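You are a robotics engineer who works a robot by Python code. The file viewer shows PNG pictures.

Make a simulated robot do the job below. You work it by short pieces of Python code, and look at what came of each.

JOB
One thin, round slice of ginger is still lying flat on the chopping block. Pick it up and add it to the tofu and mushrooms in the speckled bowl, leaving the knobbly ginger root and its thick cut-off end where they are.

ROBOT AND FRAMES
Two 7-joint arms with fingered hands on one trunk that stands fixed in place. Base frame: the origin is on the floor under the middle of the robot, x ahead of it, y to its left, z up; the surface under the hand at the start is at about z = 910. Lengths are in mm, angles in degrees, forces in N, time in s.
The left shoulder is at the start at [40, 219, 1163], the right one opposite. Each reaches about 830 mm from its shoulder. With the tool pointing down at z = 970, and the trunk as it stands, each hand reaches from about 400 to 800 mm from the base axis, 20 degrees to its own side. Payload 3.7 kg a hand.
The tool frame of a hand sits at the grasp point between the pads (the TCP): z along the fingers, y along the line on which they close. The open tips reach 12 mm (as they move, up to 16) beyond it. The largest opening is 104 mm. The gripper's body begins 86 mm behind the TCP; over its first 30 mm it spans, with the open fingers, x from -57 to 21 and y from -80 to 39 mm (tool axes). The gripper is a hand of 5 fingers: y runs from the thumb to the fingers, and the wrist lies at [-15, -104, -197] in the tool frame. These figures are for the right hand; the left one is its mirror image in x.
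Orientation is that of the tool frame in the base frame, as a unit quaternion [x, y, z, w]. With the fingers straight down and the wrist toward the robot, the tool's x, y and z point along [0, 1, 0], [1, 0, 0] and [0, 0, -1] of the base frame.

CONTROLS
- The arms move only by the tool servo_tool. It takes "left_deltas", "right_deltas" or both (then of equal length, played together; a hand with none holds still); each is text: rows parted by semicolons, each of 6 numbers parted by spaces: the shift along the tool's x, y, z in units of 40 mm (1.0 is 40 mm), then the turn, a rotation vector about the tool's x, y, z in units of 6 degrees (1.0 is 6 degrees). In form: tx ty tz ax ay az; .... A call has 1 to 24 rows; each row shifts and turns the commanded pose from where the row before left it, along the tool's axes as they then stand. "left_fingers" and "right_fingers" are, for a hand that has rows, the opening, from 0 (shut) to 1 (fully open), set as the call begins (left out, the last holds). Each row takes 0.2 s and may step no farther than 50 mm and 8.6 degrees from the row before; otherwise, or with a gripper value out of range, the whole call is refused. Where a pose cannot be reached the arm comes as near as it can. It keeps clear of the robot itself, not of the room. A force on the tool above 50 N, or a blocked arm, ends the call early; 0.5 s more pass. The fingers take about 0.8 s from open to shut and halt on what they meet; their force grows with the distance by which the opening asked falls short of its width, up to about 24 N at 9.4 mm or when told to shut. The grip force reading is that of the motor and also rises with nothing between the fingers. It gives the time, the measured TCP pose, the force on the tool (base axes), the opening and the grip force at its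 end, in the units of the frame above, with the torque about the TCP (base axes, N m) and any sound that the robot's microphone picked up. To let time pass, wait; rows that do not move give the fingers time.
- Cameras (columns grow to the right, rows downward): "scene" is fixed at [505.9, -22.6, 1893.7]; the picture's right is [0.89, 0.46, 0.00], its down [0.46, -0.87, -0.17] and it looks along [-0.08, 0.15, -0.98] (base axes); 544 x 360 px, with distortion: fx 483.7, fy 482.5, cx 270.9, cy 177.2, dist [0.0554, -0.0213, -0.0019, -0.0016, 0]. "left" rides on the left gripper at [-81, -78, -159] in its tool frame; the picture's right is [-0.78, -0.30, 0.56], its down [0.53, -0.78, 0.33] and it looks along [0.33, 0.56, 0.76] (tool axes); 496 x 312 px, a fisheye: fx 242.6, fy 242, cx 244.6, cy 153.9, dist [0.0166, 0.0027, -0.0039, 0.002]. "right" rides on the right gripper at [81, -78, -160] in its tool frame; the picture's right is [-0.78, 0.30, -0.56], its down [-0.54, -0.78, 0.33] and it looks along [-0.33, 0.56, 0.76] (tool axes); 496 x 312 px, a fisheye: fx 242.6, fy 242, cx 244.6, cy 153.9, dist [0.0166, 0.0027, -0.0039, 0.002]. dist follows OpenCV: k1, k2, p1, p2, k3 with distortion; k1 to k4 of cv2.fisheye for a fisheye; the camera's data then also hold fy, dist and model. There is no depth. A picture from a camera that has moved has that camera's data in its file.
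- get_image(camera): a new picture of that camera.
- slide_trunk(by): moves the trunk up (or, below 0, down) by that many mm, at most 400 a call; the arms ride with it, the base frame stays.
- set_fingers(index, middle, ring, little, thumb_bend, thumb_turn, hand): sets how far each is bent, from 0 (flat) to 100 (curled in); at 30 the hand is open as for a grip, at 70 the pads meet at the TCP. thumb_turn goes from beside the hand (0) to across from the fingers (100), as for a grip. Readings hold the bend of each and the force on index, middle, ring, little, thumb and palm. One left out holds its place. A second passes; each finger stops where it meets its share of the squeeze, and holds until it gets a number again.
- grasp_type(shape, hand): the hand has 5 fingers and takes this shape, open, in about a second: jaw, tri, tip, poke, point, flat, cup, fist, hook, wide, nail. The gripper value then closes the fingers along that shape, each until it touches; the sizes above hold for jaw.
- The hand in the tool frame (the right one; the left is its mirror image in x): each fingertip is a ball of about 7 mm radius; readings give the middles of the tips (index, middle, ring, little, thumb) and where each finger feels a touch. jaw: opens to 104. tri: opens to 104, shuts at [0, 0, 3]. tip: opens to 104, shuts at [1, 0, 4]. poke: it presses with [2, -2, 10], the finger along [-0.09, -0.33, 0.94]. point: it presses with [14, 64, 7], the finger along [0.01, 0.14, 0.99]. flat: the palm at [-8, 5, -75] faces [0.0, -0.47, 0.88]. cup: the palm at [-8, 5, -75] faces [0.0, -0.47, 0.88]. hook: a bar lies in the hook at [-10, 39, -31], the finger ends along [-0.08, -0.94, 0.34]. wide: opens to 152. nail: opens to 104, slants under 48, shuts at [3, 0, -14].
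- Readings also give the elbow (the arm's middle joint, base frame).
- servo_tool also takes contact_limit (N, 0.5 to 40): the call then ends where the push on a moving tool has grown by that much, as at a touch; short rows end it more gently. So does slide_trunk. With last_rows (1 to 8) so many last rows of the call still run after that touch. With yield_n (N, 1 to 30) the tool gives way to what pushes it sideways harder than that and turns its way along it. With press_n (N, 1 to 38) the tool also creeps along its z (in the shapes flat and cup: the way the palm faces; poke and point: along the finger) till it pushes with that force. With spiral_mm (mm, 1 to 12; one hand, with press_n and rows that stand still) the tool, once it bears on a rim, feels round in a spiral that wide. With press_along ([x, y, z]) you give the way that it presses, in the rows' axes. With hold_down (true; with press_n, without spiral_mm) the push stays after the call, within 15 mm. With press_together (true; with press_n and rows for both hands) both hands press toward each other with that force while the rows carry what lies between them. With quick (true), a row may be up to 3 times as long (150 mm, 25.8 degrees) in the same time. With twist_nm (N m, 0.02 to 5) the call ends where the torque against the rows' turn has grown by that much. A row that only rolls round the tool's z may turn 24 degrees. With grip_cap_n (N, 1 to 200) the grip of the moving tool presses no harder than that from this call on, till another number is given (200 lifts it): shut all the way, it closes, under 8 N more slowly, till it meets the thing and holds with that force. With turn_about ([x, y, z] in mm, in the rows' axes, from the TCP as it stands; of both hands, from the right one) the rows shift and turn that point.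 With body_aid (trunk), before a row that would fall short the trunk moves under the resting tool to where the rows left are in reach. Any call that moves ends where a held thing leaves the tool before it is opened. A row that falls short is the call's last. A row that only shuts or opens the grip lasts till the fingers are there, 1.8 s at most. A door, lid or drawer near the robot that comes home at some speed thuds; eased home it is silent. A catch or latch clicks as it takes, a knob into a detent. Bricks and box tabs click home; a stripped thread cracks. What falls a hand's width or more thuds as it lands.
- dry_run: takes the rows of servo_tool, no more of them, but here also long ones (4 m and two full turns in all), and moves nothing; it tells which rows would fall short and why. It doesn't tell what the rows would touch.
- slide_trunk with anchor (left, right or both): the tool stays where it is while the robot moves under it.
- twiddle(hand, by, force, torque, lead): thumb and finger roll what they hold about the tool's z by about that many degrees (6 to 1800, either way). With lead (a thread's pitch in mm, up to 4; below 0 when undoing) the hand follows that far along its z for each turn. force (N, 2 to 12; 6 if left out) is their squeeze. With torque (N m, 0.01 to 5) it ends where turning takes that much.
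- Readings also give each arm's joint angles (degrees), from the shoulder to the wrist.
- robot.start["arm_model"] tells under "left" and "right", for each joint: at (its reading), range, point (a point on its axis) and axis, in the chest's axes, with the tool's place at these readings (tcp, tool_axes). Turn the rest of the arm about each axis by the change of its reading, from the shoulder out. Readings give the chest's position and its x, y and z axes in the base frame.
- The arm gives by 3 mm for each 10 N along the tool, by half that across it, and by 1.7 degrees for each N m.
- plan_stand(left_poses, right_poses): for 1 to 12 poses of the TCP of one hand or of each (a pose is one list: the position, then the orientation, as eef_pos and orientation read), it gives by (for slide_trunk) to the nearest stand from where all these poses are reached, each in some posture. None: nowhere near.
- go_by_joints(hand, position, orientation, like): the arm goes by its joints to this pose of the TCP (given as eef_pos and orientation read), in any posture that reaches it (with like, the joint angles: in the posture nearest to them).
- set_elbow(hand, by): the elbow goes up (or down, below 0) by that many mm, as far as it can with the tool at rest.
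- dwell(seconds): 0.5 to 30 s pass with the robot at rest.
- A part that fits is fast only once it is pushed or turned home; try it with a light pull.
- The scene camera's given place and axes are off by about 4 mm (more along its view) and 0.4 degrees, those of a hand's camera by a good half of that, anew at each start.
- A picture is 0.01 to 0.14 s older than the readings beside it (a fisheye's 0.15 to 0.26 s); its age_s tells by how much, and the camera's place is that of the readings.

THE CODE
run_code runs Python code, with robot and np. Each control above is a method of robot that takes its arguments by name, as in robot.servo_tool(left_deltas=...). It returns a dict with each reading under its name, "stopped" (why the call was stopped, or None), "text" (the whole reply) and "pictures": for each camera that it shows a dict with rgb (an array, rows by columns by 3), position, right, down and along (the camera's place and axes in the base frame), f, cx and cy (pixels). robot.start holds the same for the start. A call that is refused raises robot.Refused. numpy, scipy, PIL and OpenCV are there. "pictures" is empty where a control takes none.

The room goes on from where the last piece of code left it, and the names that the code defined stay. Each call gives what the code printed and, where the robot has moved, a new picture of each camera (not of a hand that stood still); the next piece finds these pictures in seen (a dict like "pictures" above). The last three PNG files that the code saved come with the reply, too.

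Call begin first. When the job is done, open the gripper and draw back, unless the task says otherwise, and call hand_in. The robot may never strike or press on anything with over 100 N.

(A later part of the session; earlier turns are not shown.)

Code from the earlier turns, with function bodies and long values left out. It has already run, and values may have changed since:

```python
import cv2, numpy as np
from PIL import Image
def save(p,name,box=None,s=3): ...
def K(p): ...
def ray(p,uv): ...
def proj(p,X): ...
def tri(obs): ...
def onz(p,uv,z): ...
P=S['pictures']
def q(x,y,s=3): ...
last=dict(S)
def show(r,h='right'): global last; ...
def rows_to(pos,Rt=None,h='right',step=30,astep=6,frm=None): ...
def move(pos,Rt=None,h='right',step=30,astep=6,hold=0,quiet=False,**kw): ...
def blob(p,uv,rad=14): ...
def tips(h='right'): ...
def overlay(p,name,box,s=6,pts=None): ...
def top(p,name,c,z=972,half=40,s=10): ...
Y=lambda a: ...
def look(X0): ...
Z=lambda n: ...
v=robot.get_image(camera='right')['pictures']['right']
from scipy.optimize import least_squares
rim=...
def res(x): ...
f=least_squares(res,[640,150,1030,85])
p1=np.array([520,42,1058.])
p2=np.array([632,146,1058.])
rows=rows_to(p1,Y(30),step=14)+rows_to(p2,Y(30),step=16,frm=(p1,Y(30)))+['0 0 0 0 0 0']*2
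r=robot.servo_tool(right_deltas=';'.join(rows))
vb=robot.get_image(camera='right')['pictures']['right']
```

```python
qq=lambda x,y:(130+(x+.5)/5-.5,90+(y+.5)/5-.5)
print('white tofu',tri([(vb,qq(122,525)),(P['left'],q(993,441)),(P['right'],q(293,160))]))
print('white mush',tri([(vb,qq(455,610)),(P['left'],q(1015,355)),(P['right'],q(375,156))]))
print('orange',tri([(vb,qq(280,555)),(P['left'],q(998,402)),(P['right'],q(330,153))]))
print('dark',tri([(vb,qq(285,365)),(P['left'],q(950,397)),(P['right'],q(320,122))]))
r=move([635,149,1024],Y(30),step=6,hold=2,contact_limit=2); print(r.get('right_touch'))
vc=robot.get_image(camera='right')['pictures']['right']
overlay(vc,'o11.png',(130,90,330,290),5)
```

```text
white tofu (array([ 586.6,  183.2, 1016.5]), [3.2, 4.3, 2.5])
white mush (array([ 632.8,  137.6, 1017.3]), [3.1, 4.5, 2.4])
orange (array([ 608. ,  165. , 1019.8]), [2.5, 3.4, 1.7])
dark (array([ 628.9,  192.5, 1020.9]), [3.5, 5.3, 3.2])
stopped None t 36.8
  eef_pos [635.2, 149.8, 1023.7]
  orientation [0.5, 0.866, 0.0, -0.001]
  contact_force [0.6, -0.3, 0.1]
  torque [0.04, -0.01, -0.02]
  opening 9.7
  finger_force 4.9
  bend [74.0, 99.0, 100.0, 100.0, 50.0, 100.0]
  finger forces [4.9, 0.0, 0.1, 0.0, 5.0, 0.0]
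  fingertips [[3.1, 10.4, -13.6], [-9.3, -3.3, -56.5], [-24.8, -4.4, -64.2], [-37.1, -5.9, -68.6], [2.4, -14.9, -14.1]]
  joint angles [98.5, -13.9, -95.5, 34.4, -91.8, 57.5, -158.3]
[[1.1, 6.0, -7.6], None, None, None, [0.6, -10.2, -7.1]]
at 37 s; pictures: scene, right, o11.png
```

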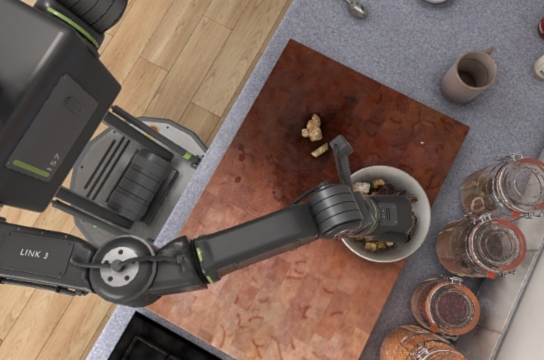

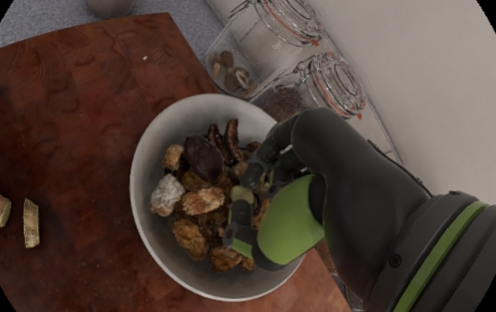

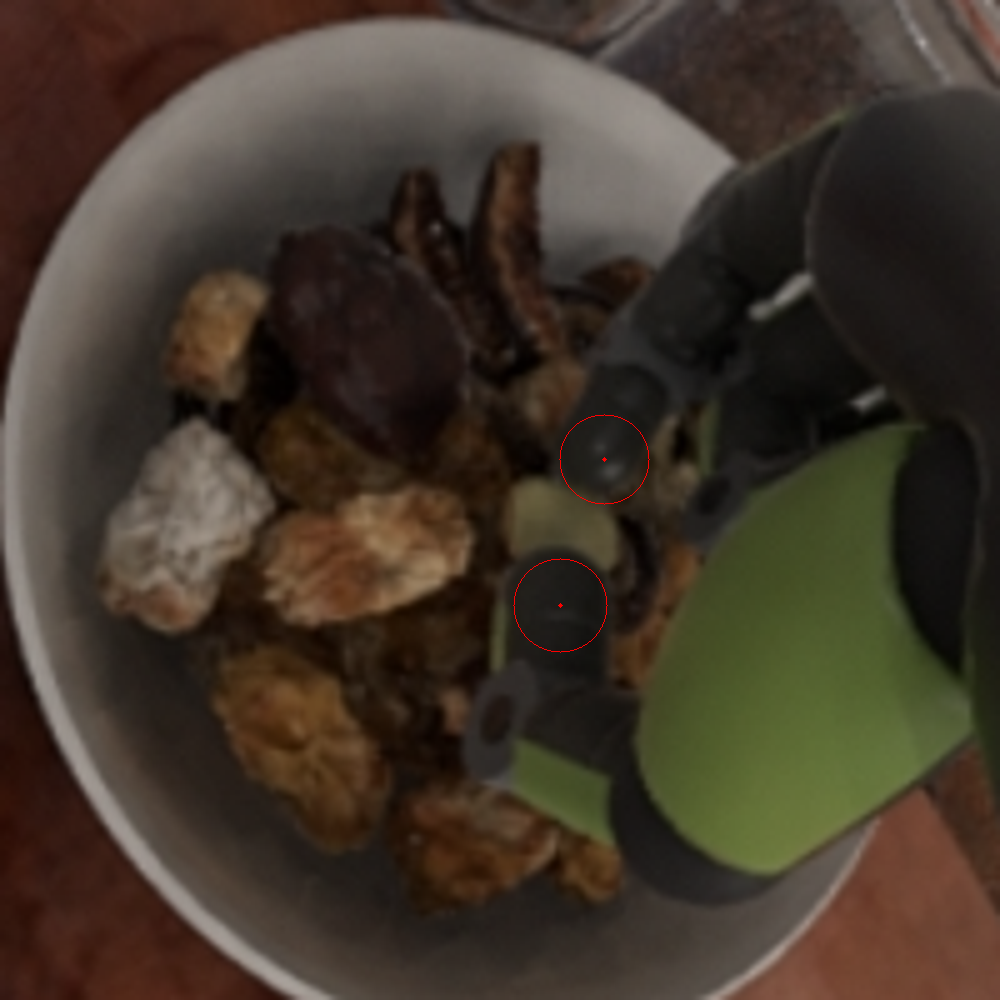

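```python
r=move([635,150,1016.5],Y(30),step=2.5,hold=1,contact_limit=1.5); print(r.get('right_touch'))
r=robot.servo_tool(right_deltas=Z(6),right_fingers=0.27); show(r); print(r.get('right_touch'))
vd=robot.get_image(camera='right')['pictures']['right']
overlay(vd,'o12.png',(130,90,330,290),5)
```

```text
stopped None t 38.0
  eef_pos [633.9, 148.7, 1018.7]
  orientation [0.5, 0.866, 0.0, -0.001]
  contact_force [0.3, 0.3, 0.8]
  torque [0.01, -0.04, 0.0]
  opening 9.0
  finger_force 4.9
  bend [74.0, 99.0, 100.0, 100.0, 50.0, 100.0]
  finger forces [4.9, 0.0, 0.0, 0.0, 5.0, 0.1]
  fingertips [[3.8, 11.8, -13.1], [-9.3, -3.3, -56.5], [-24.8, -4.4, -64.2], [-37.1, -5.9, -68.6], [1.9, -14.4, -15.2]]
  joint angles [98.0, -13.4, -96.1, 35.6, -92.3, 56.8, -157.4]
[[2.2, 7.5, -6.6], None, None, None, [0.4, -9.3, -7.5]]
stopped None t 39.9
  eef_pos [633.8, 149.0, 1018.7]
  orientation [0.5, 0.866, 0.0, -0.001]
  contact_force [0.0, 0.5, 0.1]
  torque [0.02, 0.01, -0.04]
  opening 28.4
  finger_force 0.2
  bend [71.0, 93.0, 95.0, 96.0, 50.0, 100.0]
  finger forces [0.1, 0.0, 0.1, 0.0, 0.1, 0.0]
  fingertips [[2.1, 21.3, -13.8], [-9.8, -4.2, -48.0], [-24.9, -7.3, -55.3], [-36.3, -7.8, -62.6], [2.5, -21.7, -14.9]]
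  joint angles [98.0, -13.4, -96.0, 35.6, -92.3, 56.8, -157.4]
None
at 40 s; pictures: scene, right, o12.png
```

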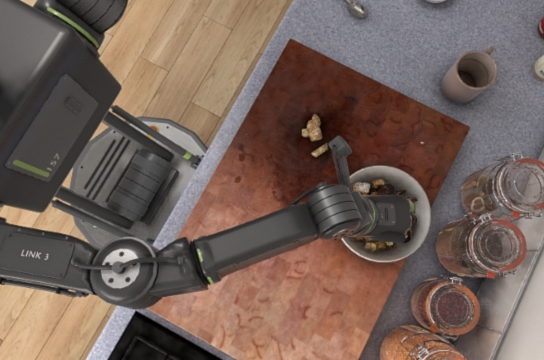

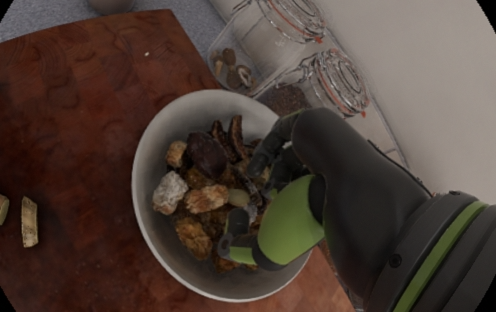

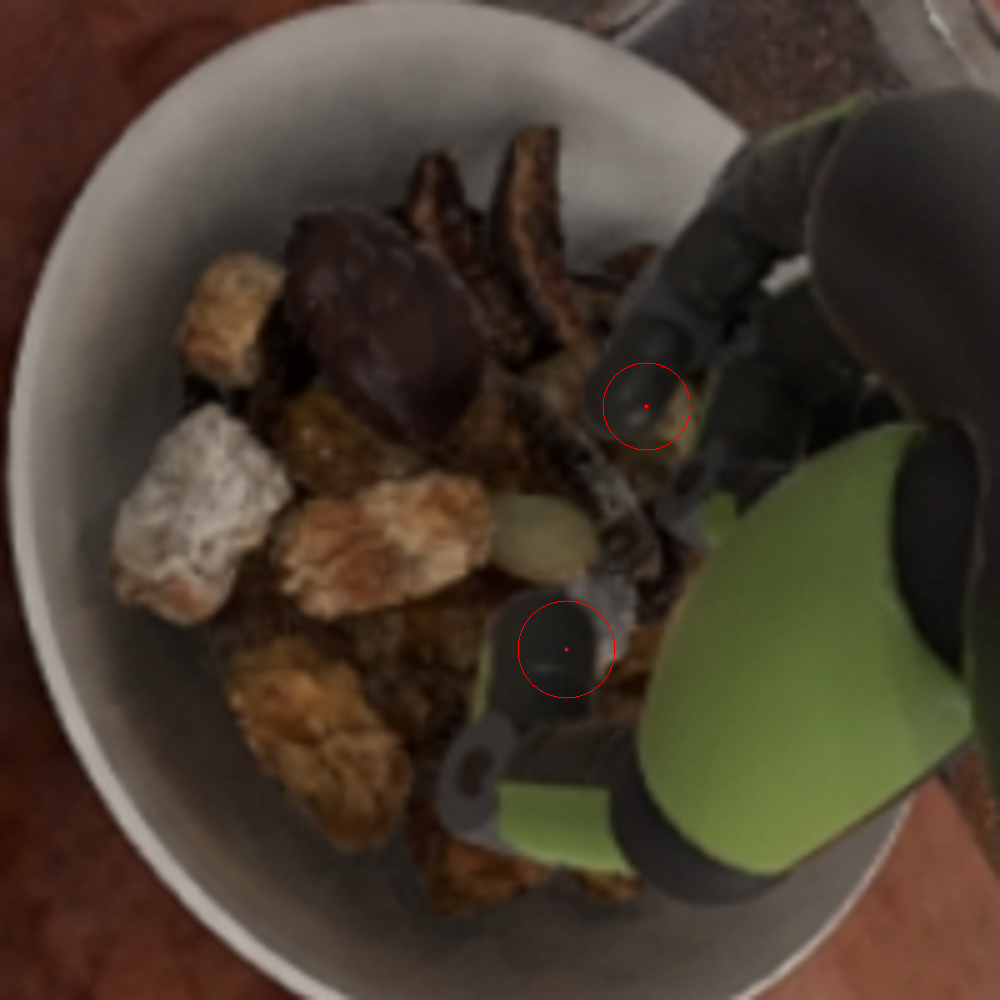

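```python
r=move([632,147,1110],Y(30),step=15,hold=1,quiet=True); print(r['stopped'])
ve=robot.get_image(camera='right')['pictures']['right']
save(ve,'e1.png',(110,110,290,290),5)
print(robot.dry_run(right_deltas=';'.join(rows_to([440,-180,1200],Y(0),step=25)))['text'])
r=move([440,-180,1200],Y(0),step=25,hold=1,right_fingers=1.0)
r=robot.dwell(seconds=2)
sf=robot.get_image(camera='scene')['pictures']['scene']
A=Image.fromarray(np.array(P['scene']['rgb'],np.uint8)).crop((290,100,440,275)).resize((750,875),Image.BICUBIC)
B=Image.fromarray(np.array(sf['rgb'],np.uint8)).crop((290,100,440,275)).resize((750,875),Image.BICUBIC)
C=Image.new('RGB',(1500,875));C.paste(A,(0,0));C.paste(B,(750,0));C.save('cmp.png')
save(sf,'sf.png')
```

```text
None
every row is in reach
right fingertips at the last pose, as now bent (base frame): [[462.0, -179.0, 1212.0], [435.0, -190.0, 1246.0], [432.0, -206.0, 1253.0], [431.0, -217.0, 1260.0], [418.0, -179.0, 1213.0]]
stopped None t 45.7
  eef_pos [439.9, -182.9, 1196.9]
  orientation [0.706, 0.709, 0.002, 0.001]
  contact_force [0.6, -0.1, 0.4]
  torque [0.01, -0.03, -0.06]
  opening 92.1
  finger_force 0.1
  bend [31.0, 93.0, 95.0, 96.0, 33.0, 97.0]
  finger forces [0.0, 0.1, 0.0, 0.0, 0.0, 0.1]
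  fingertips [[0.6, 58.0, 2.3], [-9.8, -4.2, -48.0], [-24.9, -7.3, -55.3], [-36.3, -7.8, -62.6], [0.0, -58.9, 1.6]]
  joint angles [131.0, 49.7, -93.1, 112.1, -87.9, 88.6, -117.7]
at 49 s; pictures: scene, right, e1.png, cmp.png, sf.png
```

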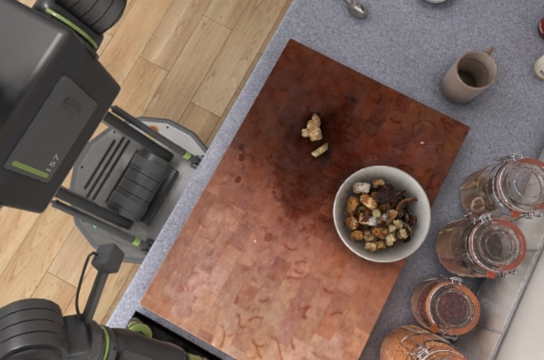

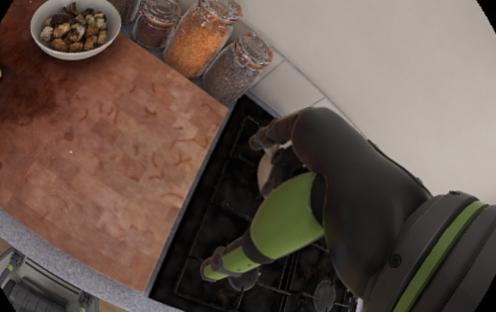

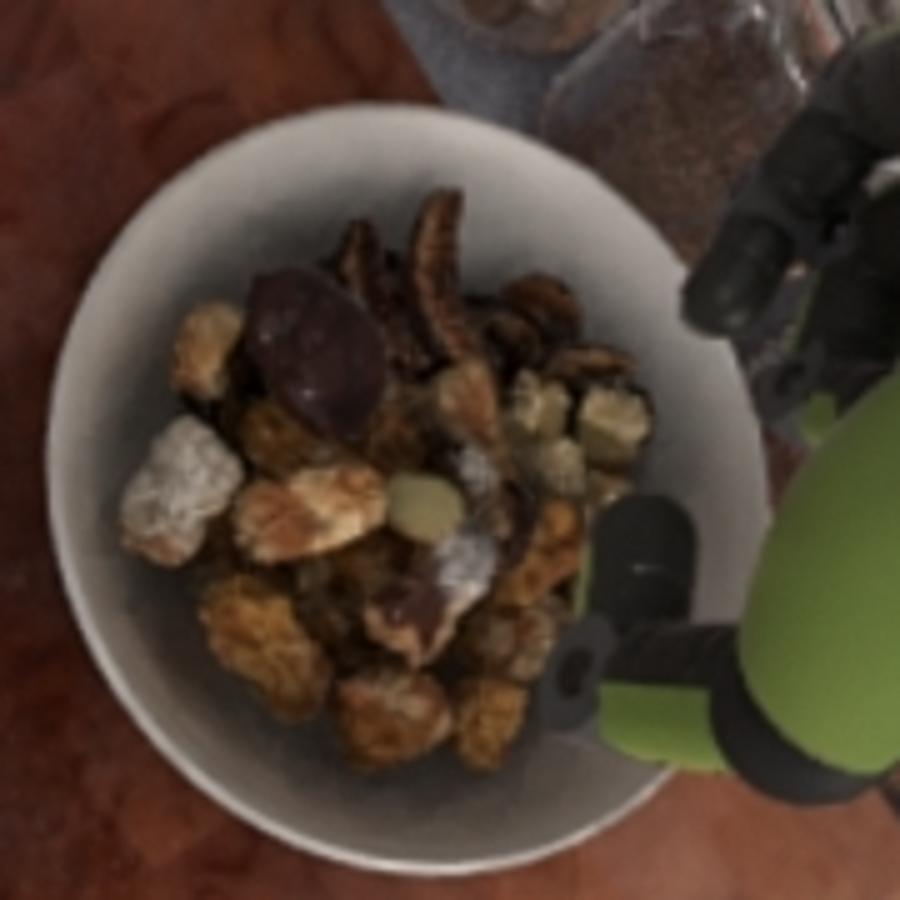

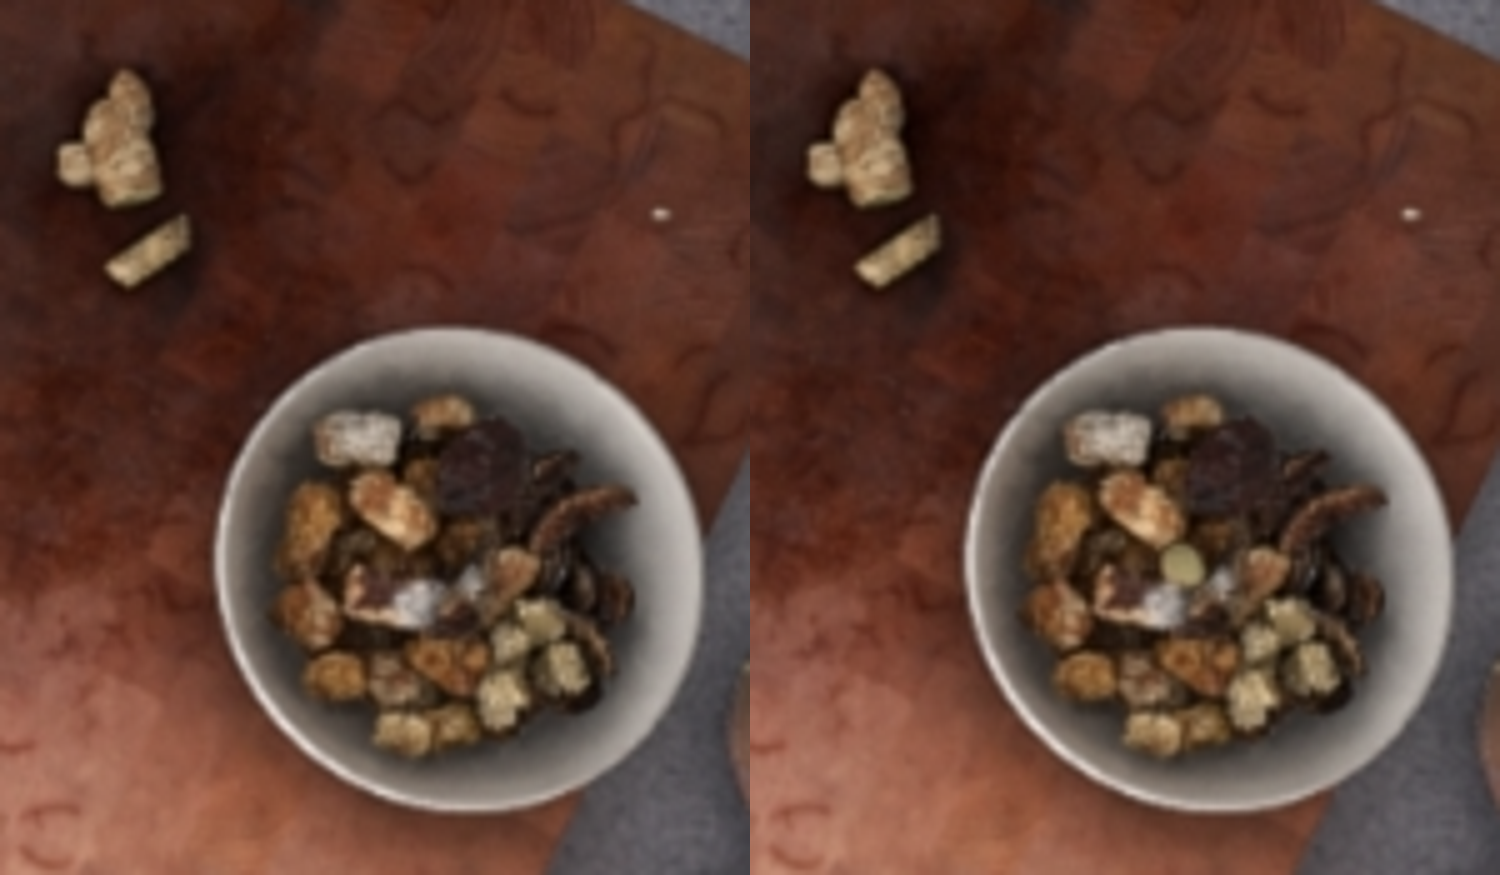

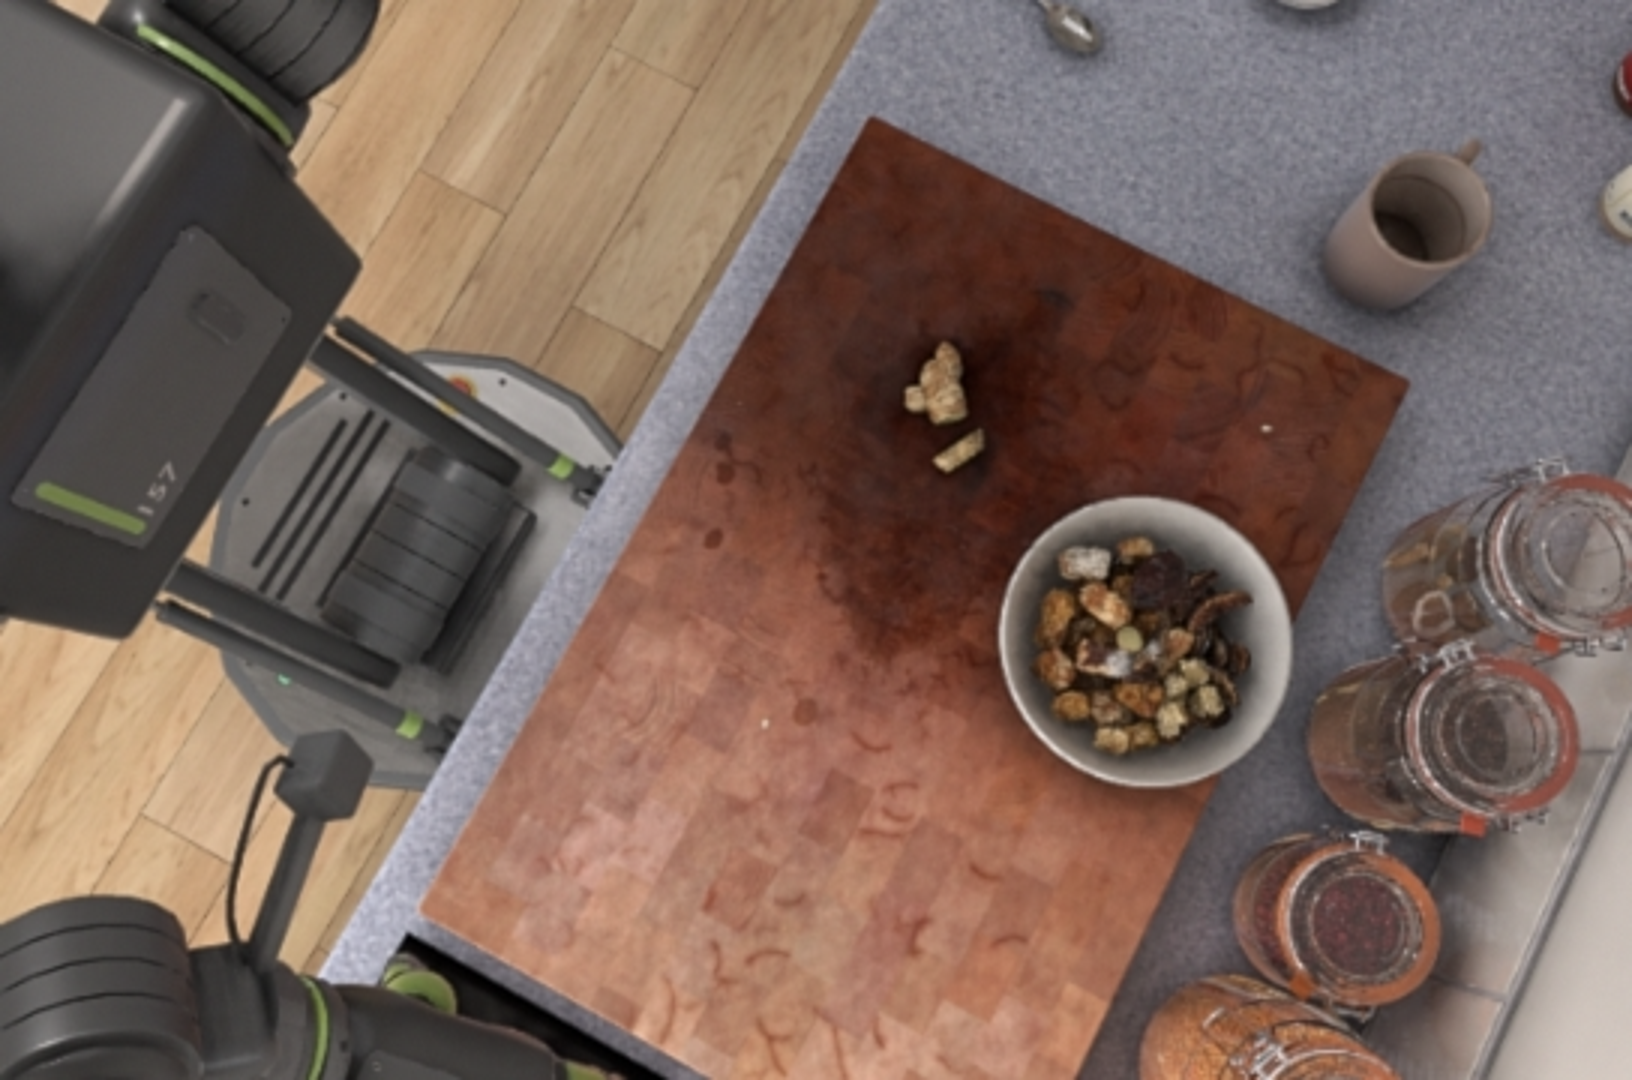

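Request:
hand_in()

```text
Handed in.
```

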